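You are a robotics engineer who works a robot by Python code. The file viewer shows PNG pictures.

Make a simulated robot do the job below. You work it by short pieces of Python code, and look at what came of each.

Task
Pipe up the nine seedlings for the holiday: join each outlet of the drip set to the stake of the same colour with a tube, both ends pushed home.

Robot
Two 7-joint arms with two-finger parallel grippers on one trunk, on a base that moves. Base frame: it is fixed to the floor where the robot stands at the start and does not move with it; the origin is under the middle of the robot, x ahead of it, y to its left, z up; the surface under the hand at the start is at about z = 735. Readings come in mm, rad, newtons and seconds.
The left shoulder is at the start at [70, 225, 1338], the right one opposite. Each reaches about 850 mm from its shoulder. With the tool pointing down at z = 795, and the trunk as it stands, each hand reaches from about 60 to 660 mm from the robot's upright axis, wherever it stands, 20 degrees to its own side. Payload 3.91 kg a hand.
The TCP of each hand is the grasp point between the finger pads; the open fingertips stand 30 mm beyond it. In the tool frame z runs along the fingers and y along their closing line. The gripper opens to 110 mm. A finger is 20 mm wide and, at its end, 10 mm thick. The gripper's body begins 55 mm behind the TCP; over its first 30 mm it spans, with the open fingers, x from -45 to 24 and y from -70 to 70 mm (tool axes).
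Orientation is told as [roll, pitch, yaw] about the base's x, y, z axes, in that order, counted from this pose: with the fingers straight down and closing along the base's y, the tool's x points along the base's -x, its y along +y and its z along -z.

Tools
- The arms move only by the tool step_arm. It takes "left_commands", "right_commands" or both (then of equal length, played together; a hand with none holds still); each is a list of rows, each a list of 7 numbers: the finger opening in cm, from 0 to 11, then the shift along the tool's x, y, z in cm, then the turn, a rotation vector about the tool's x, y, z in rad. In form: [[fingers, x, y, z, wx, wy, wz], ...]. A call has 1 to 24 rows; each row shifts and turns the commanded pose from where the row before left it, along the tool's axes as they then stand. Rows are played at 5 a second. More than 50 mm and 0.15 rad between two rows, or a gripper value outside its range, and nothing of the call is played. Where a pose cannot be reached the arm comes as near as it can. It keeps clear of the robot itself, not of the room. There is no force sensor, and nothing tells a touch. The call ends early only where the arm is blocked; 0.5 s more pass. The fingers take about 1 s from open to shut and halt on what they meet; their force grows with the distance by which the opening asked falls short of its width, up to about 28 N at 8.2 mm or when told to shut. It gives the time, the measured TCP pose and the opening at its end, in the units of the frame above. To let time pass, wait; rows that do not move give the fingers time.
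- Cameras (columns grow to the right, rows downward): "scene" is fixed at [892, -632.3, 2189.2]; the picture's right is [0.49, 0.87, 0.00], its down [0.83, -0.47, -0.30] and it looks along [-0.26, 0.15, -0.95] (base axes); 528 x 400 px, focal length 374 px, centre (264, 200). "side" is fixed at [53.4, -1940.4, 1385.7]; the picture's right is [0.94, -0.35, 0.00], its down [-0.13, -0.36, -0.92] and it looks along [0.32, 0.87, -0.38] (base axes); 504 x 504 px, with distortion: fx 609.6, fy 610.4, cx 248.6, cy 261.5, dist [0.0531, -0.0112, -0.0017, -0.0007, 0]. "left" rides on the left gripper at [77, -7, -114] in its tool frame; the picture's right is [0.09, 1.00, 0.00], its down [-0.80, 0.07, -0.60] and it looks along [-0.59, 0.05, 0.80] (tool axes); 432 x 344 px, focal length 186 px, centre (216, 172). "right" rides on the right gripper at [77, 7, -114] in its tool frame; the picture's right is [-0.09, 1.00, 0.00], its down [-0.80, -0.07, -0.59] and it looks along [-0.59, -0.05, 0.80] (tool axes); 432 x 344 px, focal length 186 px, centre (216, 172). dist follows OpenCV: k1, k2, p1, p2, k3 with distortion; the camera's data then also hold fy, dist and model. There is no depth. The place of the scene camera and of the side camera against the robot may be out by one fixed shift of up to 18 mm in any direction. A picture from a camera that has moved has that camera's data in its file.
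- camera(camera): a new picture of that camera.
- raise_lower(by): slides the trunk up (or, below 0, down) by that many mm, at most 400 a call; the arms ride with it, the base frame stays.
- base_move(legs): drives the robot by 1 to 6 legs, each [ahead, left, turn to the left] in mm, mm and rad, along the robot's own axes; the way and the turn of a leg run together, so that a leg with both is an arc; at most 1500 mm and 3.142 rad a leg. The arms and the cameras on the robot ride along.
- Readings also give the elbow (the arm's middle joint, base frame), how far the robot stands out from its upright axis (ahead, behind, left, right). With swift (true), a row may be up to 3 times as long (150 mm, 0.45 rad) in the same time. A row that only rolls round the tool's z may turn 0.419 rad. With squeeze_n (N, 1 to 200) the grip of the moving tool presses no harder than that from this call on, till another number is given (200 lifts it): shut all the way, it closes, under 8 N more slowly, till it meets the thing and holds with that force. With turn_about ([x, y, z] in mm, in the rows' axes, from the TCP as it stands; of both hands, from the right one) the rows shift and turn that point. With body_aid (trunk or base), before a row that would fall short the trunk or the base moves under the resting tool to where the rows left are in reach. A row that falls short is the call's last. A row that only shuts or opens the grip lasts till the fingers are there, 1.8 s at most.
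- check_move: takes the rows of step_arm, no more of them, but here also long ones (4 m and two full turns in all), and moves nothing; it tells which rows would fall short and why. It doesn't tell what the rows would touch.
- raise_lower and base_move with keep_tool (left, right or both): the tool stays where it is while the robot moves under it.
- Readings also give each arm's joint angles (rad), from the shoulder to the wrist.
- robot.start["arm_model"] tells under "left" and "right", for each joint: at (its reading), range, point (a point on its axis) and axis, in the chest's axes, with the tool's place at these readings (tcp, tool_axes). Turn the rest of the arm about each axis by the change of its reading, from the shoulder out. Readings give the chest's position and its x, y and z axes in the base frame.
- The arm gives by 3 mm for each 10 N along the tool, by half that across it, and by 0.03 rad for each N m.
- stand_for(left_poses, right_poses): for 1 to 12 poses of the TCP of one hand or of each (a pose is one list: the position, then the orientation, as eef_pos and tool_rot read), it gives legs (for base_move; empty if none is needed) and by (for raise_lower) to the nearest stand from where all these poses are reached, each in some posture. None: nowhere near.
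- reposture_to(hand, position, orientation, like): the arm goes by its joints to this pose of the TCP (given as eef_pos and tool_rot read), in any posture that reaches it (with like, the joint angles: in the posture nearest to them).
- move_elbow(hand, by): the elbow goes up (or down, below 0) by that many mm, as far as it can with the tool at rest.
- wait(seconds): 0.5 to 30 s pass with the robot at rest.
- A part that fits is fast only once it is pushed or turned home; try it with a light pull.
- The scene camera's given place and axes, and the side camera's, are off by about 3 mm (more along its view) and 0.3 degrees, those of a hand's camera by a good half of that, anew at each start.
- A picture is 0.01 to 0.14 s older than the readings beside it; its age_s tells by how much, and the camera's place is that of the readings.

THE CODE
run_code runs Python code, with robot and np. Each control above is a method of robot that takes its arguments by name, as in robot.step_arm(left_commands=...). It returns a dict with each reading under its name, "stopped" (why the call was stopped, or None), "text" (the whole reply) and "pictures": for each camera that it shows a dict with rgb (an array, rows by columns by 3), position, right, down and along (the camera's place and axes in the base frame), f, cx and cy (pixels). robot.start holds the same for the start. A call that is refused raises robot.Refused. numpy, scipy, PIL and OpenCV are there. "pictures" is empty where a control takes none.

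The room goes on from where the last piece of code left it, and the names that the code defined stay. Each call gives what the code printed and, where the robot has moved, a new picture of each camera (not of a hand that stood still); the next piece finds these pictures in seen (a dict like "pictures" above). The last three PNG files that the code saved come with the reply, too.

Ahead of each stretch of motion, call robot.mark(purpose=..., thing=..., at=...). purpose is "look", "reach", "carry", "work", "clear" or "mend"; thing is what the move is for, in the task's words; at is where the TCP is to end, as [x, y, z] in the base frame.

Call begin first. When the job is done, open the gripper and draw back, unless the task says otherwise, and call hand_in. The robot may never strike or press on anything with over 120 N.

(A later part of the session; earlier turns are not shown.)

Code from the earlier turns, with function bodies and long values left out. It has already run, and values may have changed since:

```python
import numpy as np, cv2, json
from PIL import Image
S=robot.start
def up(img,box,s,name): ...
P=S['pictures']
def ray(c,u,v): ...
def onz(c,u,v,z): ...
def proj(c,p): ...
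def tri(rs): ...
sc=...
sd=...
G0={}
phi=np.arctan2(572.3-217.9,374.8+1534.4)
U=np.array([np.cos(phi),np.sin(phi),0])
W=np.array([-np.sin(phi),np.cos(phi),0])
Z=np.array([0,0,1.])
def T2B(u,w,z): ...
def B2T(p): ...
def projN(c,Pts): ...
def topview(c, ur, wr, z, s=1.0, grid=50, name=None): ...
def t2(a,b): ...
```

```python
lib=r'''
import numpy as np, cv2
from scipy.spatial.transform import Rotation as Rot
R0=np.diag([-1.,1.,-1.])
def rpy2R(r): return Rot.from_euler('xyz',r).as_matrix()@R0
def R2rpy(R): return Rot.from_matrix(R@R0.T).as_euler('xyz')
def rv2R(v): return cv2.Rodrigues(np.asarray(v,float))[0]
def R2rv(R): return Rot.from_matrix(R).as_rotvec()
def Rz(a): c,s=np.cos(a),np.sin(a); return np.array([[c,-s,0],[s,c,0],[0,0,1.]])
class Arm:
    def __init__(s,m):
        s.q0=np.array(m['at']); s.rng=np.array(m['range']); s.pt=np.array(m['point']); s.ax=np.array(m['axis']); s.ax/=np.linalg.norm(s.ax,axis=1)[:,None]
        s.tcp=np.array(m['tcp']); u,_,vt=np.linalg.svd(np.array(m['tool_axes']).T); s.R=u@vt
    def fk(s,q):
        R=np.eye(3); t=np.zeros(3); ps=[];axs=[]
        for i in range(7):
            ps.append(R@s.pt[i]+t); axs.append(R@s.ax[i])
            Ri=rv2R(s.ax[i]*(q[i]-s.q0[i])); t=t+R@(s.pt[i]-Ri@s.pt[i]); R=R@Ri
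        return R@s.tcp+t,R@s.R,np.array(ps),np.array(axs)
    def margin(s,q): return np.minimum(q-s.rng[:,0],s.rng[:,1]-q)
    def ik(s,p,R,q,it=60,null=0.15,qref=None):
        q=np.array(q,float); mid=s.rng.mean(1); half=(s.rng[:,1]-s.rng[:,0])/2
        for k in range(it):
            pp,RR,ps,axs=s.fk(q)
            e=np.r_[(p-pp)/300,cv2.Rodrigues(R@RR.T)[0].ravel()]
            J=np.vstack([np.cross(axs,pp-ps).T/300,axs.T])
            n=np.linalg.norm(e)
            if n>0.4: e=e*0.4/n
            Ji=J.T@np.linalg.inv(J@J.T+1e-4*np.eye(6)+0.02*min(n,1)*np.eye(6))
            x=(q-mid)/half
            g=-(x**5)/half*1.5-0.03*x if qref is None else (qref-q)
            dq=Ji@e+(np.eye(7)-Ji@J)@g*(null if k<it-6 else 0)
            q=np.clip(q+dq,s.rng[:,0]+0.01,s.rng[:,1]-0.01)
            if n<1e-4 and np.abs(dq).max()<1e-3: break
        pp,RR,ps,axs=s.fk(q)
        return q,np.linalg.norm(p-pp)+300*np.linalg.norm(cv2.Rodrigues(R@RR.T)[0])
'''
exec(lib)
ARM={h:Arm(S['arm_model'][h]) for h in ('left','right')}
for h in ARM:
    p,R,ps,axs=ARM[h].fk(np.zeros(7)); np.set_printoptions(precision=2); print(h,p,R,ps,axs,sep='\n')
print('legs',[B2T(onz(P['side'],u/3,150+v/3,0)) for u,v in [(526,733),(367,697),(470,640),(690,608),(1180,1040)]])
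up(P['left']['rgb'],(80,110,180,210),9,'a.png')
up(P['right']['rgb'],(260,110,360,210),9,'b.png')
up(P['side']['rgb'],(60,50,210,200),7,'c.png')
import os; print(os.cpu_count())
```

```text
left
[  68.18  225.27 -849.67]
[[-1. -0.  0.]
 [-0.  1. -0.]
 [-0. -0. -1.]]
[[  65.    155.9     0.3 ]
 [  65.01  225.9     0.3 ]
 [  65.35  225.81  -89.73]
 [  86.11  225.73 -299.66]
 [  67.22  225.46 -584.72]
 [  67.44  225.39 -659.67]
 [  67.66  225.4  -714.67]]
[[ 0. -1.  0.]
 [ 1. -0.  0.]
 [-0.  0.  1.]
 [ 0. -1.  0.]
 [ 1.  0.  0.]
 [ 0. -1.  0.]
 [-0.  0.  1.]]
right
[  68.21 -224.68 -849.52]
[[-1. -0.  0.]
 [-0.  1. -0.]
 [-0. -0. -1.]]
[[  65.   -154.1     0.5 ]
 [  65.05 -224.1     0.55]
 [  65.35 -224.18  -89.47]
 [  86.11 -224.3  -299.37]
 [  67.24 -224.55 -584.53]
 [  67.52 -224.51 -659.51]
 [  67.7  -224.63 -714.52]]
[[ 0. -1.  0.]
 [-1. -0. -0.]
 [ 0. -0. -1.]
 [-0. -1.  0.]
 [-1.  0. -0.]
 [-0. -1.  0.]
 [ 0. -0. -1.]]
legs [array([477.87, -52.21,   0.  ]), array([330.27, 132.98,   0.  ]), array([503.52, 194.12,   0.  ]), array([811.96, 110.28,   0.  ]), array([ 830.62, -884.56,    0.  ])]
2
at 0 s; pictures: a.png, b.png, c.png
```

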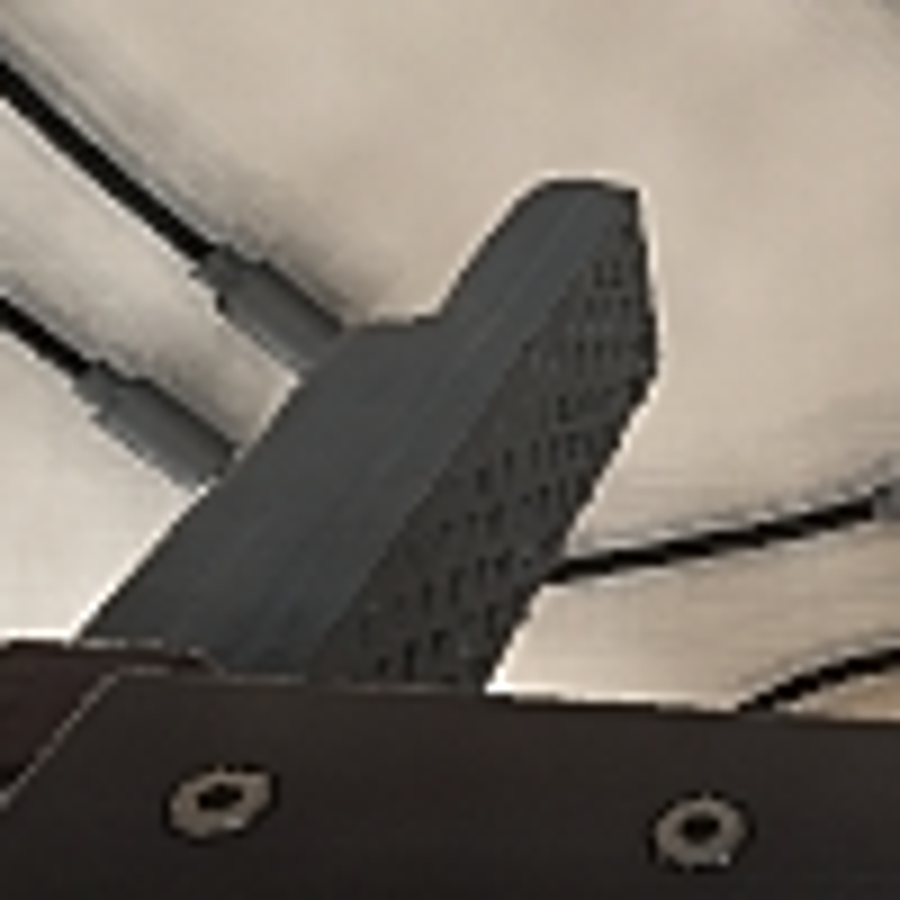

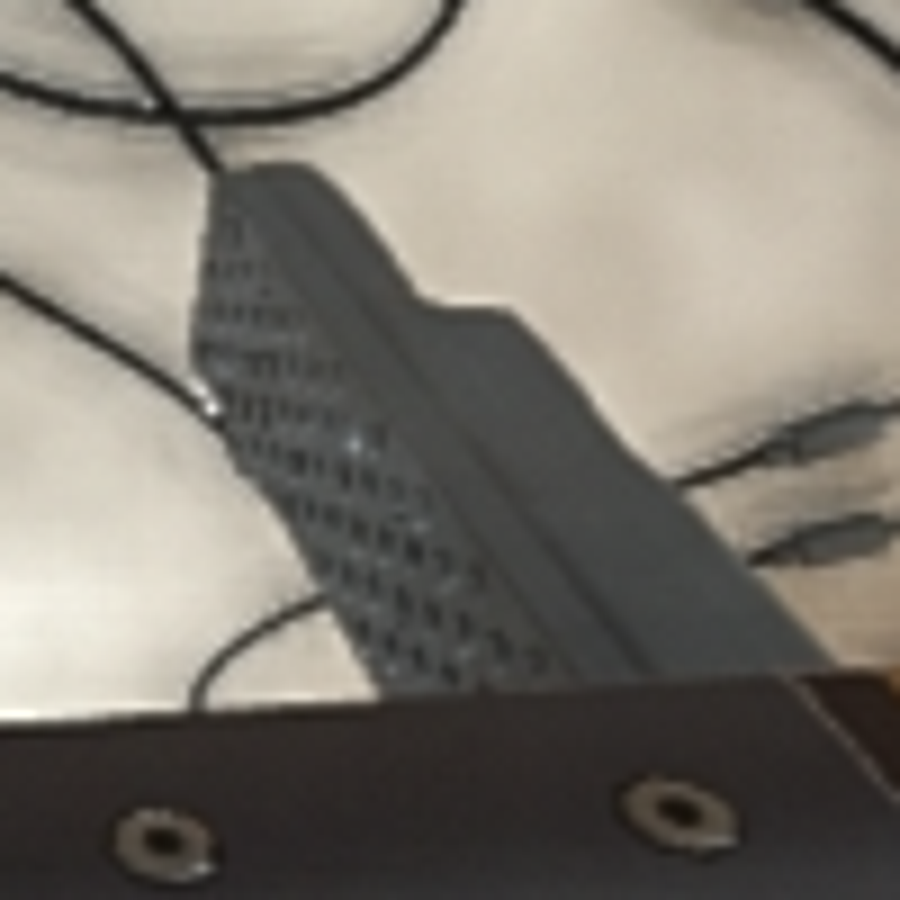

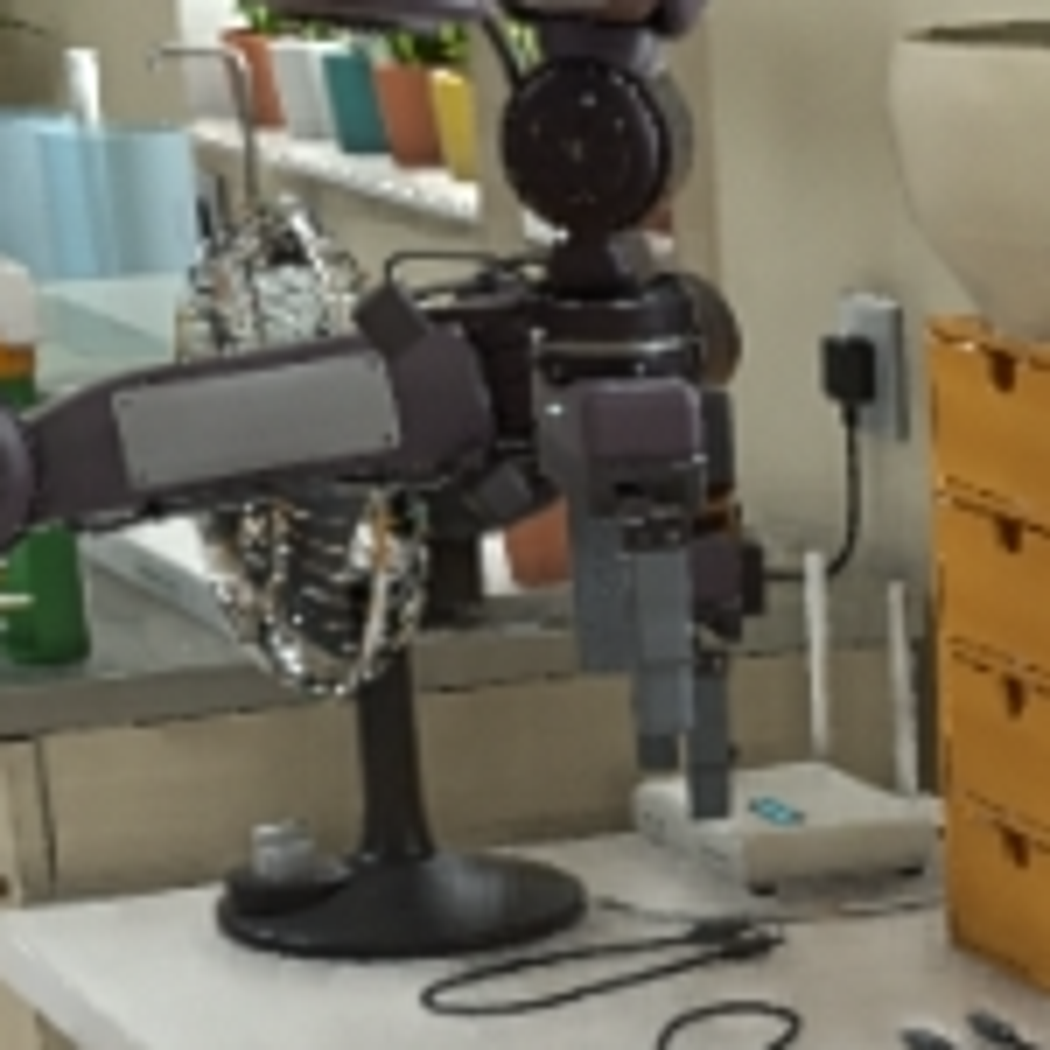

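```python
lib2=r'''
RNG=np.array(S['arm_model']['left']['range'])
def chain(h):
    s=1 if h=='left' else -1
    pt=np.array([[65,225*s,0],[65,225*s,0],[65,225*s,0],[85,225*s,-300],[65,225*s,-585],[65,225*s,-660],[65,225*s,-715]],float)
    ax=np.array([[0,-1,0],[s,0,0],[0,0,s],[0,-1,0],[s,0,0],[0,-1,0],[0,0,s]],float)
    return pt,ax,np.array([65,225*s,-850.])
def bfk(h,Q):
    pt,ax,tcp=chain(h); N=len(Q); R=np.tile(np.eye(3),(N,1,1)); t=np.zeros((N,3)); ps=np.zeros((N,7,3)); axs=np.zeros((N,7,3))
    for i in range(7):
        ps[:,i]=R@pt[i]+t; axs[:,i]=R@ax[i]
        K=np.array([[0,-ax[i,2],ax[i,1]],[ax[i,2],0,-ax[i,0]],[-ax[i,1],ax[i,0],0]])
        Ri=np.eye(3)+np.sin(Q[:,i])[:,None,None]*K+(1-np.cos(Q[:,i]))[:,None,None]*(K@K)
        t=t+np.einsum('nij,nj->ni',R,pt[i]-Ri@pt[i]); R=R@Ri
    return R@tcp+t,R@R0,ps,axs
def bik(h,p,R,Q,it=60,null=0.1):
    Q=np.array(Q,float); mid=RNG.mean(1); half=(RNG[:,1]-RNG[:,0])/2
    for k in range(it+1):
        pp,RR,ps,axs=bfk(h,Q)
        e=np.c_[(p-pp)/300,Rot.from_matrix(R@RR.transpose(0,2,1)).as_rotvec()]
        n=np.linalg.norm(e,axis=1)
        if k==it: break
        J=np.concatenate([np.cross(axs,pp[:,None]-ps)/300,axs],2).transpose(0,2,1)
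        e=e*np.minimum(1,0.4/np.maximum(n,1e-9))[:,None]
        Jt=J.transpose(0,2,1)
        Ji=Jt@np.linalg.inv(J@Jt+(1e-4+0.02*np.minimum(n,1))[:,None,None]*np.eye(6))
        x=(Q-mid)/half; g=-(x**5)/half*1.5-0.03*x
        dq=np.einsum('nij,nj->ni',Ji,e)+(null if k<it-4 else 0)*np.einsum('nij,nj->ni',np.eye(7)-Ji@J,g)
        Q=np.clip(Q+dq,RNG[:,0]+0.01,RNG[:,1]-0.01)
    return Q,n*300,ps
def marg(Q): return np.minimum(Q-RNG[:,0],RNG[:,1]-Q).min(-1)
TH=np.pi/4
def R_an(a,n,th=TH):
    a=a/np.linalg.norm(a); n=n-(n@a)*a; n=n/np.linalg.norm(n)
    z=np.cos(th)*a-np.sin(th)*n; x=np.sin(th)*a+np.cos(th)*n
    return np.c_[x,np.cross(z,x),z]
def hd(deg): r=np.radians(deg)+phi; return np.array([np.cos(r),np.sin(r),0])
A_SH=30.0; N_AX=-23.3
def pick_pose(c,psi):   # c: centre of the plug's body (base frame); psi: nose direction, table frame
    a=hd(psi); return c+a*10.25-a*A_SH-Z*N_AX,R_an(a,Z)
def ins_pose(s,nu):     # s: top of the socket
    n=hd(nu); return s+Z*A_SH-n*N_AX,R_an(-Z,n)
def tochest(p,R,b):     # b: u,w,heading (deg, table frame),chest z
    Rb=Rz(np.radians(b[2])+phi); return Rb.T@(p-T2B(b[0],b[1],b[3]))-np.array([5,0,0]),Rb.T@R
'''
exec(lib2)
for h in ARM:
    print(bfk(h,np.array([S['arm_model'][h]['at']]))[0],S['arm_model'][h]['tcp'])
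import itertools,time
t0=time.time()
seedL=np.array([0.3,0.3,-0.3,1.5,0,-1.0,0]); 
for h,keys,nus in (('left',['o_teal','o_red','o_purple'],[180]),('right',['s_orange','s_blue','s_green','s_white'],[-90,-110])):
  for nu in nus:
    bs=list(itertools.product([-130,-60],[-1100,-1200,-1300],[0],[1140,1240,1340]))
    res=[]
    for k in keys:
        p,R=ins_pose(G0[k],nu); pr=[tochest(p,R,b) for b in bs]
        Q,e,ps=bik(h,np.array([a for a,_ in pr]),np.array([a for _,a in pr]),np.tile(seedL,(len(bs),1)),100)
        res.append(np.where(e<1,marg(Q),-1))
    print(h,nu,keys)
    for i,b in enumerate(bs): print(b,np.array(res)[:,i])
print(time.time()-t0)
```

```text
[[ 488.7   185.63 -433.25]] [490.3, 186.2, -431.4]
[[ 392.89 -187.75 -304.53]] [394.0, -187.0, -302.7]
left 180 ['o_teal', 'o_red', 'o_purple']
(-130, -1100, 0, 1140) [0.36 0.35 0.1 ]
(-130, -1100, 0, 1240) [0.43 0.48 0.06]
(-130, -1100, 0, 1340) [ 0.65  0.36 -1.  ]
(-130, -1200, 0, 1140) [0.22 0.43 0.36]
(-130, -1200, 0, 1240) [0.46 0.31 0.37]
(-130, -1200, 0, 1340) [0.77 0.58 0.26]
(-130, -1300, 0, 1140) [0.17 0.27 0.39]
(-130, -1300, 0, 1240) [0.41 0.52 0.26]
(-130, -1300, 0, 1340) [0.72 0.76 0.49]
(-60, -1100, 0, 1140) [0.2  0.22 0.1 ]
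(-60, -1100, 0, 1240) [0.38 0.16 0.07]
(-60, -1100, 0, 1340) [ 0.56  0.32 -1.  ]
(-60, -1200, 0, 1140) [0.07 0.29 0.22]
(-60, -1200, 0, 1240) [0.33 0.34 0.08]
(-60, -1200, 0, 1340) [0.65 0.49 0.24]
(-60, -1300, 0, 1140) [-1.    0.09  0.26]
(-60, -1300, 0, 1240) [0.26 0.39 0.29]
(-60, -1300, 0, 1340) [0.57 0.7  0.43]
right -90 ['s_orange', 's_blue', 's_green', 's_white']
(-130, -1100, 0, 1140) [-1.    0.23  0.41  0.28]
(-130, -1100, 0, 1240) [ 0.45 -1.    0.44 -1.  ]
(-130, -1100, 0, 1340) [ 0.34 -1.    0.37 -1.  ]
(-130, -1200, 0, 1140) [-1.    0.08  0.45  0.32]
(-130, -1200, 0, 1240) [ 0.39 -1.    0.46 -1.  ]
(-130, -1200, 0, 1340) [ 0.37 -1.    0.36 -1.  ]
(-130, -1300, 0, 1140) [-1.  -1.  -1.   0.2]
(-130, -1300, 0, 1240) [ 0.37 -1.    0.44 -1.  ]
(-130, -1300, 0, 1340) [ 0.19 -1.    0.34 -1.  ]
(-60, -1100, 0, 1140) [ 0.48 -1.    0.39 -1.  ]
(-60, -1100, 0, 1240) [0.5  0.18 0.46 0.27]
(-60, -1100, 0, 1340) [0.46 0.23 0.47 0.3 ]
(-60, -1200, 0, 1140) [-1.    0.06  0.46 -1.  ]
(-60, -1200, 0, 1240) [0.48 0.17 0.49 0.09]
(-60, -1200, 0, 1340) [ 0.46 -1.    0.47  0.32]
(-60, -1300, 0, 1140) [-1.    0.02 -1.   -1.  ]
(-60, -1300, 0, 1240) [ 0.44 -1.    0.49  0.23]
(-60, -1300, 0, 1340) [ 0.4  -1.    0.45  0.19]
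right -110 ['s_orange', 's_blue', 's_green', 's_white']
(-130, -1100, 0, 1140) [-1.    0.19  0.46  0.06]
(-130, -1100, 0, 1240) [0.47 0.34 0.5  0.44]
(-130, -1100, 0, 1340) [ 0.51 -1.    0.46 -1.  ]
(-130, -1200, 0, 1140) [-1.    0.25 -1.    0.09]
(-130, -1200, 0, 1240) [0.46 0.16 0.49 0.4 ]
(-130, -1200, 0, 1340) [ 0.56 -1.    0.47  0.18]
(-130, -1300, 0, 1140) [ 0.4  -1.   -1.    0.23]
(-130, -1300, 0, 1240) [ 0.42 -1.    0.46  0.31]
(-130, -1300, 0, 1340) [ 0.37 -1.    0.54 -1.  ]
(-60, -1100, 0, 1140) [ 0.05 -1.    0.47 -1.  ]
(-60, -1100, 0, 1240) [0.52 0.29 0.56 0.31]
(-60, -1100, 0, 1340) [0.57 0.46 0.55 0.25]
(-60, -1200, 0, 1140) [-1.    0.26  0.42 -1.  ]
(-60, -1200, 0, 1240) [0.5  0.43 0.54 0.29]
(-60, -1200, 0, 1340) [0.64 0.32 0.55 0.35]
(-60, -1300, 0, 1140) [ 0.35  0.28  0.01 -1.  ]
(-60, -1300, 0, 1240) [0.48 0.22 0.51 0.32]
(-60, -1300, 0, 1340) [ 0.46 -1.    0.6   0.46]
1.5989549160003662
at 0 s; pictures: none, as the robot has not moved
```

```python
lib3=r'''
def bik(h,p,R,Q,it=60,null=0.03):
    Q=np.array(Q,float)
    for k in range(it+1):
        pp,RR,ps,axs=bfk(h,Q)
        e=np.c_[(p-pp)/300,Rot.from_matrix(R@RR.transpose(0,2,1)).as_rotvec()]
        n=np.linalg.norm(e,axis=1)
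        if k==it: break
        J=np.concatenate([np.cross(axs,pp[:,None]-ps)/300,axs],2).transpose(0,2,1)
        e=e*np.minimum(1,0.4/np.maximum(n,1e-9))[:,None]
        Jt=J.transpose(0,2,1)
        Ji=Jt@np.linalg.inv(J@Jt+(1e-4+0.02*np.minimum(n,1))[:,None,None]*np.eye(6))
        g=np.exp(-(Q-RNG[:,0])/0.25)-np.exp(-(RNG[:,1]-Q)/0.25)
        gn=np.einsum('nij,nj->ni',np.eye(7)-Ji@J,g)*1.0
        gn*=np.minimum(1,null/np.maximum(np.linalg.norm(gn,axis=1),1e-9))[:,None]
        dq=np.einsum('nij,nj->ni',Ji,e)+(gn if k<it-2 else 0)
        Q=np.clip(Q+dq,RNG[:,0]+0.01,RNG[:,1]-0.01)
    return Q,n*300,ps
def R_at(az,tilt):  # az: where the camera side faces (table frame, deg); tilt>0: fingers lean to the camera side (pick), <0 away (insert)
    t=np.radians(tilt); d=hd(az); z=np.sin(t)*d-np.cos(t)*Z; x=np.cos(t)*d+np.sin(t)*Z
    return np.c_[x,np.cross(z,x),z]
'''
exec(lib3)
TUB={'T1':((398,80,77),(358,92,73)),'T2':((478,-9,-136),(448,18,-137)),'T3':((620,289,5),(622,249,-3)),'T4':((414,-258,-118),(378,-238,-118)),
 'T5':((580,-88,30),(603,-123,35)),'T6':((669,40,98),(629,30,100)),'T7':((381,-346,125),(347,-369,124)),'T8':((380,-508,168),(368,-546,166)),'T9':((558,-422,86),(518,-417,88))}
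def carry(h): return (np.array([330,120,-400.]),180) if h=='left' else (np.array([430,-120,-380.]),-110)
QC={}
for h in ('left','right'):
    p,az=carry(h); Q,e,ps=bik(h,p[None],(Rz(-phi)@R_at(az,-45))[None],seedL[None],150); QC[h]=Q[0]; print(h,Q,e,ps[0,3])
def evalpick(h,pl,bs,turn=0):
    pk,Rk=pick_pose(T2B(pl[0],pl[1],741),pl[2]); pc,azc=carry(h)
    pe=np.array([tochest(pk,Rk,b)[0] for b in bs]); az1=np.array([pl[2]-b[2] for b in bs],float)
    d=(az1-azc+180)%360-180
    if turn: d=d-np.sign(d)*360
    Q=np.tile(QC[h],(len(bs),1)); mm=np.full(len(bs),9.)
    for s in np.linspace(0,1,16)[1:]:
        p=pc*(1-s)+pe*s
        R=np.array([Rz(-phi)@R_at(azc+di*s,-45+90*s) for di in d])
        Q,e,ps=bik(h,p,R,Q,7,0.04); mm=np.minimum(mm,np.where(e<3,marg(Q),-1))
    return Q,mm,ps
t0=time.time()
for tn,pls in TUB.items():
    for h in ('left','right'):
        pl=pls[0]
        bs=list(itertools.product([-60],np.arange(-700,401,100)+round(pl[1],-2),[-25,0,25],[1240,1340]))
        Q,mm,ps=evalpick(h,pl,bs)
        o=np.argsort(-mm)[:4]
        print(tn,h,[(tuple(int(x) for x in bs[i][1:]),round(mm[i],2)) for i in o],Q[o[0]])
print(time.time()-t0)
```

```text
left [[-0.49  0.44 -0.82  2.25  0.98 -0.73 -0.11]] [0.] [ -54.57  339.54 -250.96]
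right [[ 0.77  1.12 -1.29  1.94 -0.59  0.    0.88]] [0.] [ 172.52 -486.27 -102.84]
T1 left [((-200, 25, 1340), np.float64(0.26)), ((0, 0, 1340), np.float64(0.26)), ((-100, 0, 1340), np.float64(0.26)), ((-500, 0, 1340), np.float64(0.23))] [ 0.68 -0.14 -1.47  0.6  -0.14 -1.33 -0.85]
T1 right [((200, 25, 1340), np.float64(0.44)), ((100, 25, 1340), np.float64(0.44)), ((0, 25, 1340), np.float64(0.44)), ((300, 25, 1340), np.float64(0.43))] [ 0.48  1.18 -1.68  1.44  0.17  0.33 -2.31]
T2 left [((-100, -25, 1340), np.float64(0.17)), ((0, -25, 1340), np.float64(0.13)), ((-700, -25, 1240), np.float64(-1.0)), ((-700, -25, 1340), np.float64(-1.0))] [ 0.71  0.26  0.84  0.21  0.12 -1.59  0.41]
T2 right [((-700, -25, 1240), np.float64(-1.0)), ((-700, -25, 1340), np.float64(-1.0)), ((-700, 0, 1240), np.float64(-1.0)), ((-700, 0, 1340), np.float64(-1.0))] [ 0.42 -0.39 -0.96  0.15 -0.01 -2.    0.6 ]
T3 left [((0, -25, 1340), np.float64(0.22)), ((-100, -25, 1340), np.float64(0.22)), ((100, -25, 1340), np.float64(0.21)), ((-200, -25, 1340), np.float64(0.21))] [ 0.64  1.04 -1.7   1.1   0.16 -0.43 -1.12]
T3 right [((600, 25, 1340), np.float64(0.46)), ((700, 25, 1340), np.float64(0.46)), ((500, 25, 1340), np.float64(0.46)), ((400, 25, 1340), np.float64(0.45))] [ 0.54  1.07 -1.62  1.02  0.24 -0.2  -1.28]
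T4 left [((-500, -25, 1340), np.float64(0.12)), ((-600, -25, 1340), np.float64(0.09)), ((-400, -25, 1340), np.float64(0.01)), ((-1000, -25, 1240), np.float64(-1.0))] [ 0.37  0.2   1.12  0.78  0.36 -1.85  0.11]
T4 right [((100, 25, 1340), np.float64(0.16)), ((0, 25, 1340), np.float64(0.09)), ((100, 25, 1240), np.float64(0.05)), ((0, 25, 1240), np.float64(0.03))] [ 0.94  0.59 -2.13  0.66 -1.31  0.01  1.2 ]
T5 left [((-400, -25, 1340), np.float64(0.22)), ((-500, -25, 1340), np.float64(0.21)), ((-600, 0, 1340), np.float64(0.21)), ((-600, -25, 1340), np.float64(0.21))] [ 0.73  1.02 -1.76  1.22 -0.13 -0.79 -0.63]
T5 right [((100, 25, 1340), np.float64(0.45)), ((200, 25, 1340), np.float64(0.45)), ((0, 25, 1340), np.float64(0.45)), ((300, 25, 1340), np.float64(0.45))] [ 0.56  1.06 -1.63  1.18  0.28 -0.06 -1.64]
T6 left [((-700, -25, 1240), np.float64(-1.0)), ((-700, -25, 1340), np.float64(-1.0)), ((-700, 0, 1240), np.float64(-1.0)), ((-700, 0, 1340), np.float64(-1.0))] [ 0.95  0.92 -0.42  0.07  0.06 -0.79 -1.58]
T6 right [((-700, -25, 1240), np.float64(-1.0)), ((-700, -25, 1340), np.float64(-1.0)), ((-700, 0, 1240), np.float64(-1.0)), ((-700, 0, 1340), np.float64(-1.0))] [ 0.69 -0.39 -0.36  0.14 -0.   -0.96  2.26]
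T7 left [((-700, 0, 1340), np.float64(0.23)), ((-600, 0, 1340), np.float64(0.2)), ((-800, -25, 1340), np.float64(0.18)), ((-600, -25, 1340), np.float64(0.15))] [ 0.52  0.22 -0.57  0.65 -0.23 -1.67 -0.46]
T7 right [((-100, 25, 1340), np.float64(0.36)), ((0, 25, 1240), np.float64(0.28)), ((-200, 25, 1340), np.float64(0.27)), ((-100, 0, 1240), np.float64(0.26))] [ 0.68  0.91 -1.66  0.64 -1.01  0.99  2.61]
T8 left [((-500, -25, 1340), np.float64(0.12)), ((-800, -25, 1340), np.float64(0.09)), ((-600, -25, 1340), np.float64(0.07)), ((-900, -25, 1340), np.float64(0.07))] [ 0.61 -0.06  0.12  0.41  0.13 -1.79  0.07]
T8 right [((-500, 25, 1240), np.float64(0.26)), ((-400, 25, 1240), np.float64(0.26)), ((-600, 25, 1240), np.float64(0.24)), ((-300, 25, 1240), np.float64(0.21))] [ 1.28  0.47 -2.13  0.95 -1.2   0.88  2.64]
T9 left [((-700, 0, 1240), np.float64(0.17)), ((-1000, -25, 1240), np.float64(0.15)), ((-500, -25, 1240), np.float64(0.1)), ((-900, -25, 1340), np.float64(0.09))] [ 0.84  0.1  -0.93  0.56 -0.21 -1.51 -0.9 ]
T9 right [((-500, 25, 1340), np.float64(0.44)), ((-400, 25, 1340), np.float64(0.44)), ((-300, 25, 1340), np.float64(0.43)), ((-500, 25, 1240), np.float64(0.4))] [ 0.89  0.51 -1.79  0.66 -0.16  0.58 -2.21]
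8.07157278060913
at 0 s; pictures: none, as the robot has not moved
```

```python
t0=time.time()
for tn in ['T2','T4','T6','T8']:
  for ip,pl in enumerate(TUB[tn]):
    for h in ('left','right'):
        bs=list(itertools.product([0],np.arange(-600,501,100)+round(pl[1],-2),[-50,-25,0,25,50],[1100,1220,1340]))
        Q,mm,ps=evalpick(h,pl,bs)
        o=np.argsort(-mm)[:5]
        print(tn,ip,h,[(tuple(int(x) for x in bs[i][1:]),float(round(mm[i],2))) for i in o],Q[o[0]])
b0=(0,-3,-10.6,1337)
for tn in ['T1','T2','T5','T4']:
  for ip,pl in enumerate(TUB[tn]):
    for h in ('left','right'):
        Q,mm,ps=evalpick(h,pl,[b0]); print(tn,ip,h,mm,Q,ps[0,3])
print(time.time()-t0)
```

```text
T2 0 left [((-100, -25, 1340), 0.15), ((-200, -25, 1340), 0.11), ((-300, -25, 1340), 0.1), ((-100, -50, 1340), 0.06), ((-200, -50, 1340), 0.05)] [ 0.42 -0.    0.77  0.81  0.46 -1.83  0.11]
T2 0 right [((400, 50, 1340), 0.33), ((300, 50, 1340), 0.31), ((200, 50, 1340), 0.26), ((100, 50, 1340), 0.21), ((500, 50, 1220), 0.19)] [ 0.41  0.97 -1.84  0.47 -1.11  0.47  1.27]
T2 1 left [((-100, 0, 1340), 0.19), ((-100, -25, 1340), 0.11), ((-300, -25, 1340), 0.08), ((-200, -25, 1340), 0.08), ((-200, -50, 1340), 0.03)] [ 0.73 -0.07  0.5   0.23  0.1  -1.58  0.45]
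T2 1 right [((300, 50, 1340), 0.32), ((400, 50, 1340), 0.32), ((500, 50, 1340), 0.28), ((200, 50, 1340), 0.27), ((100, 50, 1340), 0.23)] [ 0.71  1.06 -1.98  0.99 -1.15  0.31  1.64]
T4 0 left [((-500, 0, 1340), 0.17), ((-600, 0, 1340), 0.16), ((-600, -25, 1340), 0.07), ((-500, -25, 1340), 0.07), ((-400, -50, 1340), 0.03)] [ 0.48 -0.03  0.66  0.72  0.46 -1.79  0.12]
T4 0 right [((100, 50, 1340), 0.31), ((0, 50, 1340), 0.3), ((200, 50, 1340), 0.28), ((200, 25, 1340), 0.26), ((-100, 50, 1340), 0.24)] [ 0.37  1.22 -1.66  1.24 -1.07 -0.13  1.45]
T4 1 left [((-500, 0, 1340), 0.13), ((-600, 0, 1340), 0.12), ((-600, -25, 1340), 0.05), ((-500, -25, 1340), 0.04), ((-800, -50, 1100), -1.0)] [ 0.36 -0.05  0.67  0.89  0.44 -1.87  0.08]
T4 1 right [((300, 25, 1340), 0.37), ((0, 50, 1340), 0.3), ((100, 50, 1340), 0.3), ((200, 50, 1340), 0.26), ((200, 25, 1340), 0.25)] [ 0.58  1.08 -1.7   0.93 -1.1  -0.31  0.96]
T6 0 left [((-400, -50, 1220), 0.1), ((-100, -25, 1220), 0.09), ((100, -50, 1220), 0.02), ((-500, -50, 1100), 0.02), ((-300, 0, 1100), 0.01)] [ 0.32  1.24 -0.92  0.54 -1.2  -0.47  0.3 ]
T6 0 right [((0, 50, 1340), 0.43), ((-100, 50, 1340), 0.43), ((-300, 50, 1220), 0.39), ((-200, 50, 1220), 0.39), ((-100, 50, 1220), 0.38)] [ 0.58  0.91 -1.62  0.53  0.09  0.93 -2.16]
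T6 1 left [((-400, -50, 1220), 0.09), ((-200, -50, 1340), 0.08), ((-500, -50, 1220), 0.08), ((-100, -25, 1220), 0.04), ((0, -25, 1220), 0.04)] [ 0.16  1.36 -0.93  0.86 -1.24 -0.37  0.59]
T6 1 right [((-200, 50, 1340), 0.44), ((-100, 50, 1340), 0.44), ((0, 50, 1340), 0.43), ((100, 50, 1340), 0.43), ((-300, 50, 1220), 0.39)] [ 0.81  0.67 -1.72  0.57 -0.07  0.69 -2.14]
T8 0 left [((-400, -25, 1340), 0.16), ((-300, -50, 1340), 0.16), ((-900, 0, 1340), 0.14), ((-600, 0, 1340), 0.12), ((-1000, -50, 1340), 0.11)] [ 0.63 -0.23  0.11  0.33  0.08 -1.71  0.29]
T8 0 right [((-400, 50, 1340), 0.37), ((-300, 25, 1340), 0.35), ((-400, 25, 1340), 0.34), ((-500, 50, 1340), 0.34), ((-300, 50, 1340), 0.32)] [ 0.45  1.17 -1.52  1.22 -0.91  0.63  2.53]
T8 1 left [((-300, -50, 1340), 0.19), ((-1000, 0, 1340), 0.18), ((-900, 0, 1340), 0.12), ((-1000, -50, 1340), 0.12), ((-900, -50, 1340), 0.11)] [ 0.62 -0.13  0.38  0.43  0.22 -1.7   0.28]
T8 1 right [((-300, 25, 1340), 0.36), ((-400, 50, 1340), 0.35), ((-400, 25, 1340), 0.35), ((-500, 50, 1340), 0.34), ((-500, 25, 1340), 0.33)] [ 0.93  0.83 -2.09  0.9  -1.09  0.77  2.26]
T1 0 left [0.19] [[ 0.36  0.18 -1.16  1.15 -0.13 -1.81 -0.5 ]] [ 176.47  262.   -276.78]
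T1 0 right [0.03] [[ 0.08 -0.15 -0.35  1.04 -0.78 -0.65  2.61]] [ 107.06 -172.78 -293.09]
T1 1 left [0.17] [[ 0.29  0.28 -1.23  1.31 -0.15 -1.83 -0.44]] [ 156.56  288.89 -279.17]
T1 1 right [-1.] [[-0.1  -0.13 -0.41  1.22 -0.67 -0.65  2.6 ]] [  53.84 -177.89 -296.74]
T2 0 left [-1.] [[ 0.72 -0.14  0.61  0.3   0.15 -1.52  0.55]] [ 273.88  195.86 -214.29]
T2 0 right [-1.] [[ 1.15 -0.39 -2.56  0.16 -0.02  1.55  2.93]] [ 307.38 -100.32 -126.91]
T2 1 left [-1.] [[ 0.55 -0.22  0.52  0.62  0.47 -1.68  0.23]] [ 232.98  170.41 -243.31]
T2 1 right [-1.] [[ 1.13 -0.39 -2.56  0.17 -0.03  1.54  2.98]] [ 304.26 -100.32 -132.71]
T5 0 left [-1.] [[ 0.73 -0.39 -1.48  0.14 -0.   -1.01 -1.12]] [ 246.3    92.14 -199.7 ]
T5 0 right [0.41] [[ 0.86  0.24 -1.82  0.91 -0.02 -0.17 -1.83]] [ 286.75 -277.23 -196.21]
T5 1 left [-1.] [[ 0.79 -0.39 -1.4   0.04  0.   -0.97 -1.12]] [ 259.26   92.32 -187.24]
T5 1 right [0.42] [[ 0.87  0.23 -1.75  0.76 -0.09  0.04 -1.94]] [ 288.9  -274.89 -194.37]
T4 0 left [-1.] [[ 0.71 -0.39  0.6   0.12 -0.05 -0.99  1.18]] [ 262.01  120.92 -201.88]
T4 0 right [-1.] [[ 1.04 -0.39 -2.56  0.37 -1.3   0.75  1.39]] [ 292.4  -100.32 -152.14]
T4 1 left [-1.] [[ 0.32 -0.39  0.36  0.73 -0.35 -1.23  1.46]] [ 170.07  117.05 -260.21]
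T4 1 right [-1.] [[ 0.95 -0.39 -2.56  0.32 -1.4   0.55  1.34]] [ 277.01 -100.32 -172.94]
14.96934175491333
at 0 s; pictures: none, as the robot has not moved
```

```python
def pose(r,h): return np.array(r[h+'_eef_pos'],float),rpy2R(r[h+'_tool_rot'])
CT={}
for h in ('left','right'):
    p,R=pose(S,h); c=P[h]
    CT[h]=dict(position=R.T@(c['position']-p),right=R.T@c['right'],down=R.T@c['down'],along=R.T@c['along'],f=c['f'],cx=c['cx'],cy=c['cy'])
    np.set_printoptions(precision=4); print(CT[h])
np.set_printoptions(precision=2)
def crop(img,box,s,pts=(),lines=(),gamma=1.0):
    x0,y0,x1,y1=[int(b) for b in box]
    M=np.array([[s,0,-x0*s+(s-1)/2],[0,s,-y0*s+(s-1)/2]],float)
    im=cv2.warpAffine(img,M,((x1-x0)*s,(y1-y0)*s),flags=cv2.INTER_CUBIC)
    if gamma!=1: im=(255*(im/255.)**gamma).astype(np.uint8)
    im=np.ascontiguousarray(im)
    f=lambda p:(int(round(((p[0]-x0)*s-0.5)*16)),int(round(((p[1]-y0)*s-0.5)*16)))
    for p in pts: cv2.circle(im,f(p),2*16,(255,0,0),-1,cv2.LINE_AA,4)
    for L in lines:
        for a,b in zip(L[:-1],L[1:]): cv2.line(im,f(a),f(b),(0,255,0),1,cv2.LINE_AA,4)
    return im
def save(name,*ims,v=False):
    if v:
        Wd=max(i.shape[1] for i in ims); im=np.vstack([np.pad(i,((0,4),(0,Wd-i.shape[1]),(0,0))) for i in ims])
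    else:
        H=max(i.shape[0] for i in ims); im=np.hstack([np.pad(i,((0,H-i.shape[0]),(0,4),(0,0))) for i in ims])
    Image.fromarray(im).save(name)
def fingerlines(c,wd):
    L=[]
    for s in (-1,1):
        y=s*wd/2
        L.append(projN(c,np.array([[10,y,-30],[10,y,30],[-10,y,30],[-10,y,-30.]])))
        L.append(projN(c,np.array([[10,y,30],[10,y+s*10,30],[10,y+s*10,5.]])))
    return L
for h,nm in (('left','a.png'),('right','b.png')):
    L=fingerlines(CT[h],110)
    save(nm,crop(P[h]['rgb'],(105,115,175,205),10,lines=L,gamma=0.7),crop(P[h]['rgb'],(260,115,330,205),10,lines=L,gamma=0.7))
    print(L[0],L[2])
```

```text
{'position': array([  77.5229,   -7.1773, -114.9452]), 'right': array([ 0.0901,  0.9959, -0.0011]), 'down': array([-0.8004,  0.0718, -0.5951]), 'along': array([-0.5926,  0.0546,  0.8036]), 'f': 185.5, 'cx': 216.0, 'cy': 172.0}
{'position': array([  76.7147,    7.3854, -114.6308]), 'right': array([-0.0876,  0.9962,  0.0001]), 'down': array([-0.8009, -0.0705, -0.5946]), 'along': array([-0.5924, -0.0522,  0.804 ]), 'f': 185.5, 'cx': 216.0, 'cy': 172.0}
[[121.54 172.11]
 [151.06 129.03]
 [153.68 150.02]
 [128.22 197.37]] [[308.6  185.23]
 [280.6  139.81]
 [274.19 159.32]
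 [297.01 208.  ]]
[[121.77 184.56]
 [150.35 139.14]
 [156.81 158.81]
 [133.52 207.57]] [[310.07 171.56]
 [280.48 128.53]
 [277.83 149.64]
 [303.32 197.02]]
at 0 s; pictures: a.png, b.png
```

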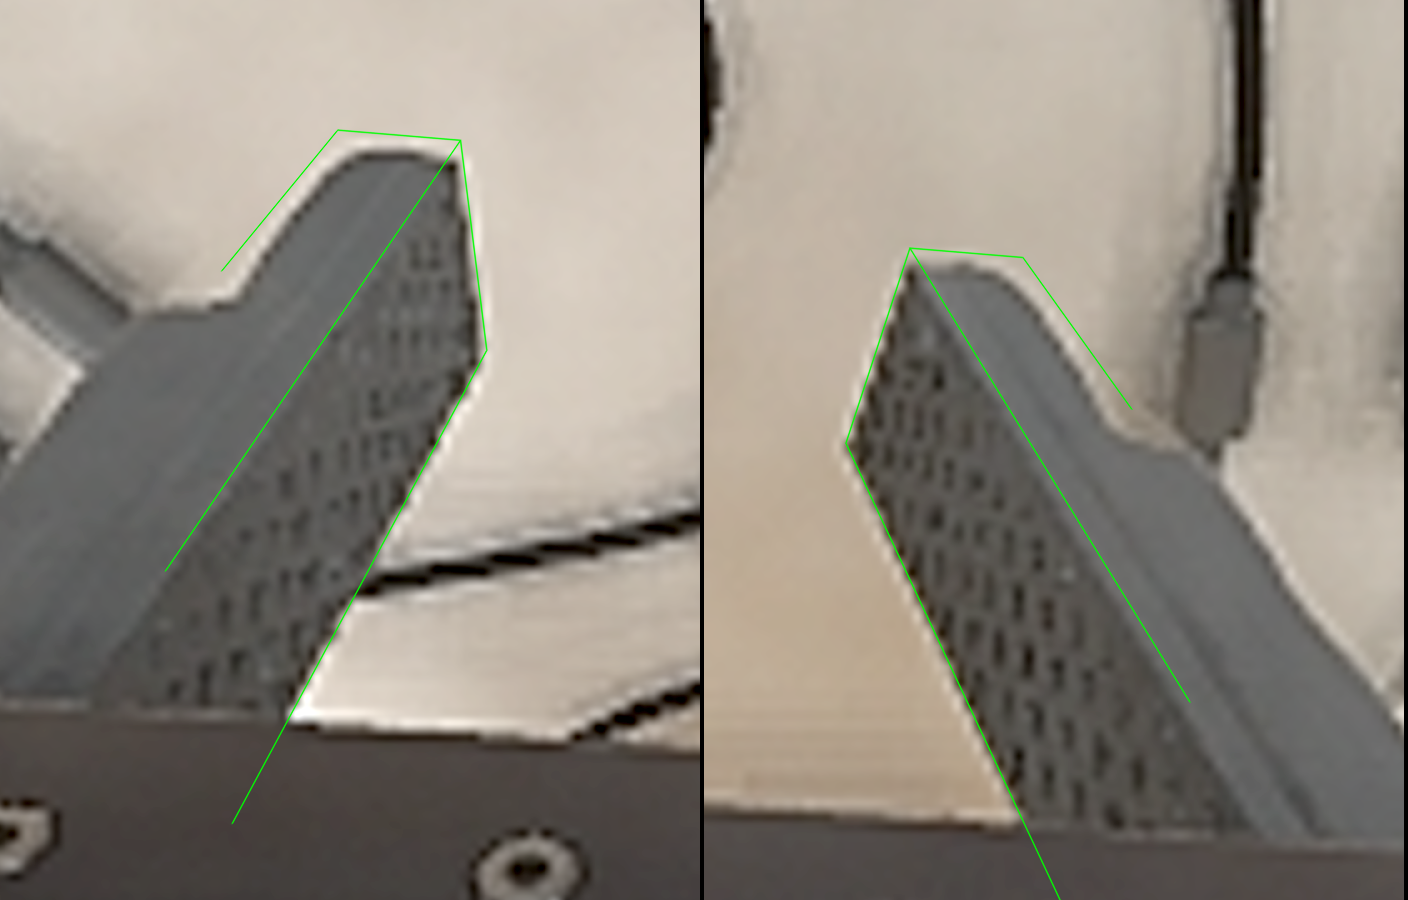

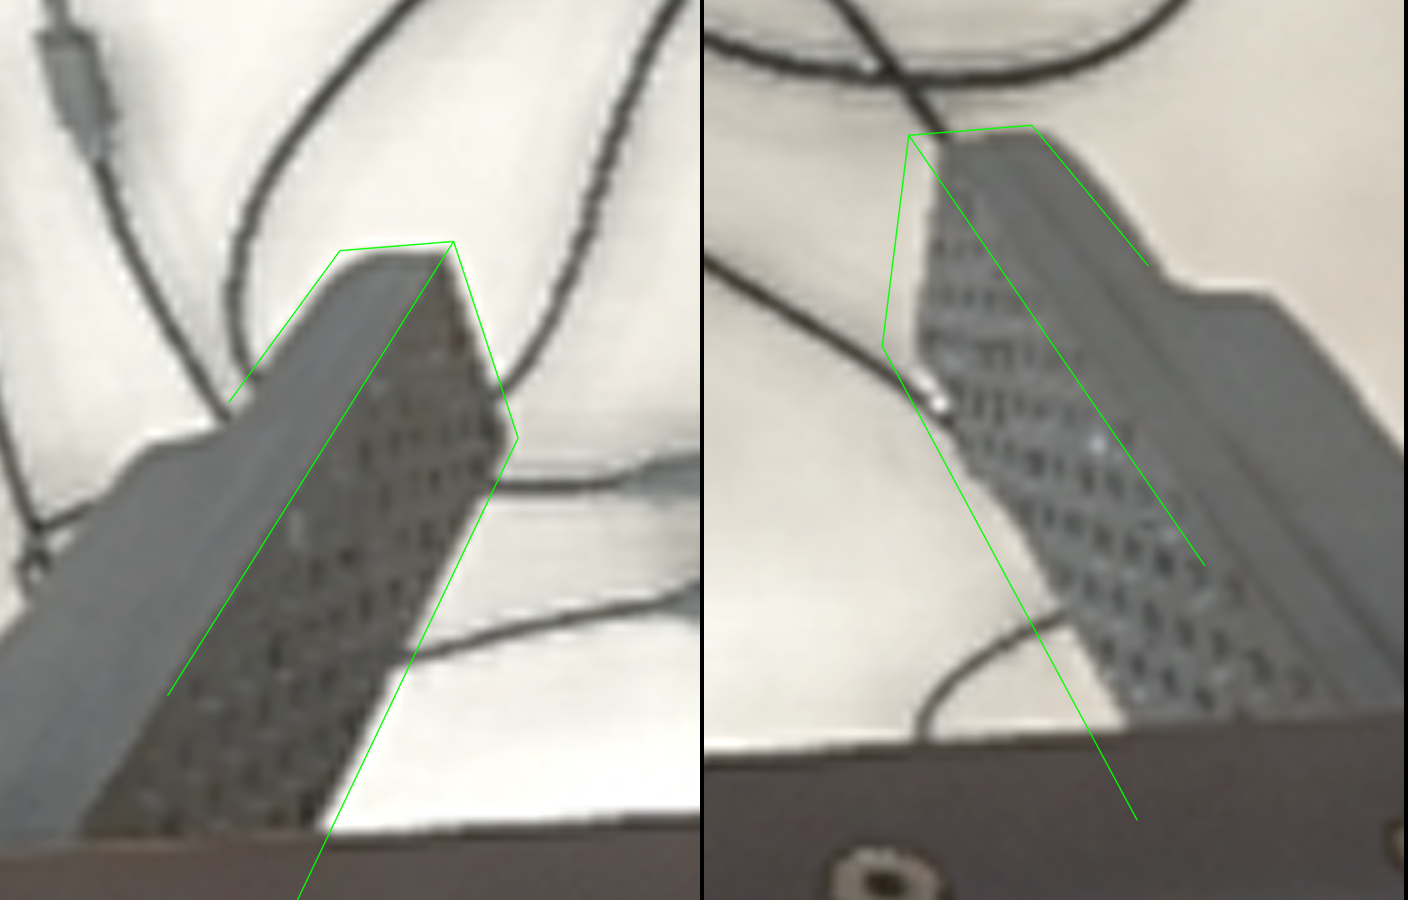

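```python
from scipy.optimize import least_squares
obs={'left':np.array([(150.8,131.0),(152.9,150.0),(280.4,141.3),(274.4,159.2)]),'right':np.array([(149.7,140.7),(155.7,159.3),(283.8,129.3),(281.3,150.0)])}
def camshift(c,d,w=(0,0,0)):
    c=dict(c); c['position']=c['position']+d; Rw=rv2R(w)
    for k in ('right','down','along'): c[k]=Rw@c[k]
    return c
def res(x):
    hw,zt=x[6:8]; X=np.array([[hw,-55,zt],[-hw,-55,zt],[hw,55,zt],[-hw,55,zt]])
    return np.r_[(projN(camshift(CT['left'],x[:3]),X)-obs['left']).ravel()/0.3,(projN(camshift(CT['right'],x[3:6]),X)-obs['right']).ravel()/0.3,x[:6]/3,(zt-29.3)/0.5]
o=least_squares(res,np.r_[np.zeros(6),9,29]); print(o.x,o.fun)
DC={'left':o.x[:3].copy(),'right':o.x[3:6].copy()}
def fix(c,h,r):
    p,R=pose(r,h); c=dict(c); c['position']=np.asarray(c['position'])+R@DC[h]; return c
cl=fix(P['left'],'left',S); cr=fix(P['right'],'right',S)
ims=[]
for z in (733,738,743):
    a=topview(cl,(420,610),(-40,180),z,2.2,0); b=topview(cr,(420,610),(-40,180),z,2.2,0)
    ga=cv2.cvtColor(a,cv2.COLOR_RGB2GRAY); gb=cv2.cvtColor(b,cv2.COLOR_RGB2GRAY)
    ims.append(np.dstack([ga,gb,gb]))
save('a.png',*ims)
def tubemap(c,ur,wr,z,s=2):
    g=cv2.cvtColor(topview(c,ur,wr,z,s,0),cv2.COLOR_RGB2GRAY).astype(np.float32)
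    bg=cv2.morphologyEx(g,cv2.MORPH_CLOSE,np.ones((int(20*s)+1,)*2,np.uint8)); return cv2.GaussianBlur(np.clip(1-g/bg-0.2,0,1),(0,0),1.0)
for z in np.arange(731,745,1.5):
    a=tubemap(cl,(495,605),(20,170),z); b=tubemap(cr,(495,605),(20,170),z)
    print(z,np.corrcoef(a.ravel(),b.ravel())[0,1], cv2.phaseCorrelate(a,b))
```

```text
[ 0.27  0.19  0.13 -1.9  -1.18  4.27  9.22 29.18] [-0.48 -1.08  0.73  0.14 -0.23  0.34  0.03  0.67 -0.32 -0.39  0.36 -0.19  0.42  1.27 -0.49 -0.8   0.09  0.06  0.04 -0.63 -0.39  1.42 -0.24]
731.0 0.35081093559847815 ((2.7857487897647104, 13.174065658115822), 0.005796278663917824)
732.5 0.4503395769590245 ((105.15659598553694, 1.6500843365896998), -0.05072657911512587)
734.0 0.5570861479850484 ((0.47709361493610913, 21.537440546089087), -0.08279789083975332)
735.5 0.65285653951222 ((125.627683676022, -1.3143560317857208), -0.03607737138536241)
737.0 0.7180306241023044 ((128.20452813491005, 0.7062639535805744), -0.03774138341833044)
738.5 0.7415714904352608 ((127.07012261589351, 1.90261138401263), -0.03681512976752387)
740.0 0.7249427849191725 ((127.82664780093035, 1.4999199139563615), -0.05691623263888889)
741.5 0.6764451780568639 ((128.96548212665195, 1.2676157657418798), -0.059705823658130784)
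743.0 0.6067745654133337 ((136.92063683636235, 3.6264100730932824), 0.033335980450665506)
744.5 0.5238993498279135 ((-1.0815669473700495, -0.08577975295753504), 0.0459127754493996)
at 0 s; pictures: a.png
```

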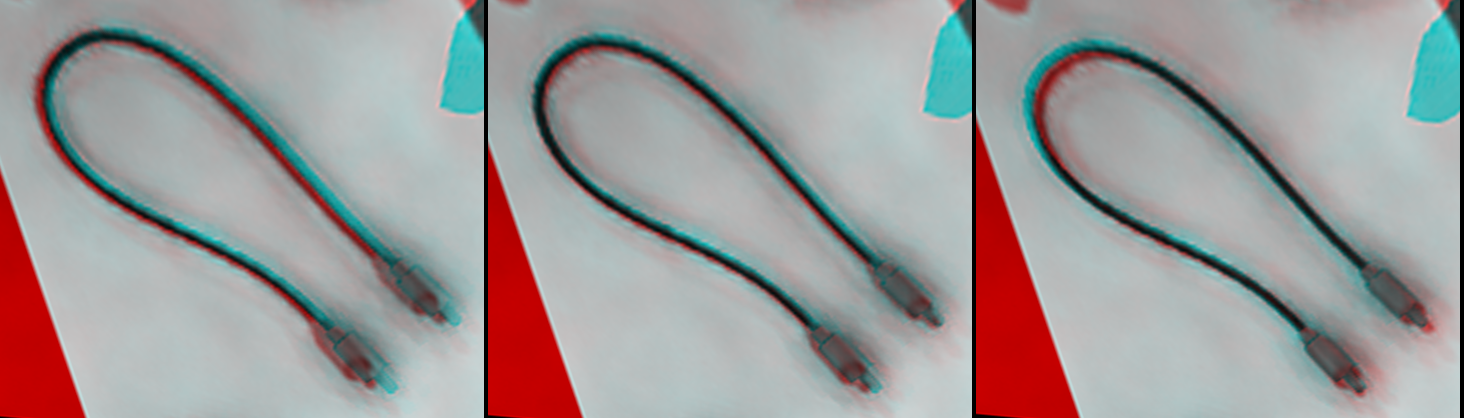

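```python
lib4=r'''
from scipy.spatial.transform import Slerp
from scipy.interpolate import PchipInterpolator
ST={'r':S}; LOG=[]; GRIP={'left':110.,'right':110.}
def keep(r,tag=''):
    if 'left_eef_pos' in r: ST['r']=r
    return r
def now(h): return pose(ST['r'],h)
def snap(*names,tag=''):
    out={}
    for n in names:
        r=robot.camera(camera=n); c=r['pictures'][n]
        if 'left_eef_pos' in r: ST['r']=r
        c=dict(c); c['raw']=np.array(c['position']); c['name']=n; c['tag']=tag
        if n in ('left','right'):
            p,R=now(n); c['tp']=p; c['tR']=R; c['wd']=ST['r'][n+'_gripper_width']; c['position']=c['raw']+R@DC[n]
        LOG.append(c); out[n]=c
    return out
def azt(R):   # azimuth of the camera side and tilt, if the closing line is level
    y=R[:,1]; d=np.cross(Z,y); d/=np.linalg.norm(d)
    return np.degrees(np.arctan2(d@W,d@U)),np.degrees(np.arctan2(R[:,2]@d,-R[2,2]))
def dense(wps,round_=True,n=40):
    # wps: [(p,R,grip)], first = start. Corners are rounded a little.
    ps=[];Rs=[];gs=[]
    for a,b in zip(wps[:-1],wps[1:]):
        rv=R2rv(a[1].T@b[1]); m=max(2,int(np.ceil(max(np.linalg.norm(b[0]-a[0])/2.,np.linalg.norm(rv)/0.006))))
        for s in np.arange(m)/m:
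            ps.append(a[0]*(1-s)+b[0]*s); Rs.append(a[1]@rv2R(rv*s)); gs.append(a[2]*(1-s)+b[2]*s)
    ps.append(wps[-1][0]);Rs.append(wps[-1][1]);gs.append(wps[-1][2])
    ps=np.array(ps); gs=np.array(gs)
    if round_ and len(wps)>2:
        k=12; q=ps.copy()
        for i in range(len(ps)):
            j=min(k,i,len(ps)-1-i); q[i]=ps[i-j:i+j+1].mean(0)
        ps=q
    return ps,Rs,gs
def plen(D,vp,vr):
    ps,Rs,gs=D; dr=Rot.from_matrix(np.array(Rs[:-1]).transpose(0,2,1)@np.array(Rs[1:])).magnitude()
    return np.r_[0,np.cumsum(np.maximum(np.maximum(np.linalg.norm(np.diff(ps,axis=0),axis=1)/vp,dr/vr),1e-6))]
def sample(D,L,n,ease=True):
    w=np.ones(n)
    if ease and n>=4: w[0]=0.55; w[-1]=0.4; w[-2]=0.8
    s=np.cumsum(w)/w.sum()*L[-1]; ps,Rs,gs=D; out=[]
    for x in s:
        i=min(np.searchsorted(L,x),len(L)-1); i=max(i,1); f=np.clip((x-L[i-1])/(L[i]-L[i-1]),0,1)
        out.append((ps[i-1]*(1-f)+ps[i]*f,Rs[i-1]@rv2R(R2rv(Rs[i-1].T@Rs[i])*f),gs[i-1]*(1-f)+gs[i]*f))
    return out
def torows(p,R,seq):
    rows=[]
    for q,Rq,g in seq:
        rows.append([float(np.clip(g/10,0,11))]+[float(x) for x in R.T@(q-p)/10]+[float(x) for x in R2rv(R.T@Rq)]); p,R=q,Rq
    return rows
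def plan(vp=42,vr=0.14,nmin=1,start=None,**hands):
    Ds={};Ls={}
    for h,w in hands.items():
        p,R=now(h) if not start or h not in start else start[h]
        ww=[(p,R,GRIP[h])]
        for x in w: ww.append((np.array(x[0],float),x[1],x[2] if len(x)>2 else ww[-1][2]))
        Ds[h]=dense(ww); Ls[h]=plen(Ds[h],vp,vr)
    T=max(L[-1] for L in Ls.values()); n=int(np.ceil(T-1e-6))
    if n>=3: n=int(np.ceil(T+1.25))
    n=max(n,nmin)
    out={}
    for h in hands:
        seq=sample(Ds[h],Ls[h],n); out[h]=(torows(Ds[h][0][0],Ds[h][1][0],seq),seq)
    return out
def chest():
    r=ST['r']; return np.array(r['chest position']),np.array(r['chest axes']).T
def sim(pl,show=True):
    c,Rc=chest(); out={}
    for h,(rows,seq) in pl.items():
        Q=np.array([ST['r'][h+'_joint angles']]); L=[]
        for p,R,g in seq:
            Q,e,ps=bik(h,(Rc.T@(p-c))[None],(Rc.T@R)[None],Q,8,0.01); L.append((Q[0],e[0],ps[0]@Rc.T+c))
        out[h]=L
        if show: print(h,len(rows),'rows; max err %.1f min margin %.2f'%(max(l[1] for l in L),min(marg(l[0]) for l in L)),'end q',L[-1][0],'elbow',B2T(L[-1][2][3]))
    return out
def check(pl):
    kw={}
    for h,(rows,seq) in pl.items():
        if len(rows)>24:
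            p,R=now(h); rows=torows(p,R,seq[1::2]+([seq[-1]] if len(seq)%2 else []))
        kw[h+'_commands']=rows
    r=robot.check_move(**kw); print(r['text'][:900]); return r
def status():
    r=ST['r']
    for h in ('left','right'):
        p,R=pose(r,h); print(h,B2T(p),'az,tilt',np.array(azt(R)),'w',r[h+'_gripper_width'],'q',np.array(r[h+'_joint angles']),'elb',B2T(r[h+'_elbow']))
    b=r['robot x, y, heading']; print('base',B2T([b[0],b[1],0])[:2],'%.1f'%np.degrees(b[2]-phi),'chest',B2T(r['chest position']),'t',r['clock'])
def run(pl,**kw):
    n=len(next(iter(pl.values()))[0]); k=int(np.ceil(n/24)); m=int(np.ceil(n/k))
    for i in range(0,n,m):
        r=keep(robot.step_arm(**{h+'_commands':v[0][i:i+m] for h,v in pl.items()},**kw))
        for h,v in pl.items(): GRIP[h]=v[1][min(i+m,n)-1][2]
        if r['stopped']: print('STOPPED',r['stopped']); print(r['text']); return False
    for h,v in pl.items():
        p,R=now(h); print(h,'off',B2T(p-v[1][-1][0]),'rot %.3f'%np.linalg.norm(R2rv(R.T@v[1][-1][1])))
    return True
def arc(p0,az0,t0,p1,az1,t1,g0,g1,n=6,lift=0):
    return [(p0+(p1-p0)*s+Z*lift*4*s*(1-s),R_at(az0+(az1-az0)*s,t0+(t1-t0)*s),g0+(g1-g0)*s) for s in np.arange(1,n+1)/n]
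def mark(purpose,thing,at): robot.mark(purpose=purpose,thing=thing,at=[float(x) for x in at])
'''
exec(lib4)
status()
pk,Rk=pick_pose(T2B(397.5,80,741),75)
p0,Rc0=now('left'); a0,t0_=azt(Rc0)
pre=pk+Z*40-hd(75)*12
pl=plan(left=arc(p0,a0,t0_,pre,75,45,110,34,6,lift=15))
sim(pl); r=check(pl); print(r.keys())
```

```text
left [522.99  90.98 903.2 ] az,tilt [169.43   0.11] w 110.1 q [ 0.2  -0.11  0.12  1.56 -0.67 -1.78  0.56] elb [ 182.61  162.4  1047.2 ]
right [ 360.44 -258.12 1032.8 ] az,tilt [169.48   0.06] w 110.2 q [ 1.55  0.88 -1.68  2.06 -1.46 -0.08  2.74] elb [ 188.36 -489.3  1329.3 ]
base [-0.03 -3.45] -10.6 chest [   4.9    -1.52 1337.3 ] t 0.0
left 15 rows; max err 4.8 min margin 0.01 end q [ 0.32  0.17 -1.01  1.27 -0.49 -1.94 -0.27] elbow [ 216.11  222.74 1056.34]
left hand would fall short: row 1, 2, 3, 4, 5, 6, 7, 8, 10, 11, 12 (row 1: the arm would meet the robot's body; short by 6.0 mm and 0.07 rad; the last pose is in reach with the trunk moved by -50.0 mm; with body_aid the robot looks for a place from which the rows are in reach)
dict_keys(['stopped', 'text', 'left hand would fall short', 'pictures'])
at 0 s; pictures: scene, side
```

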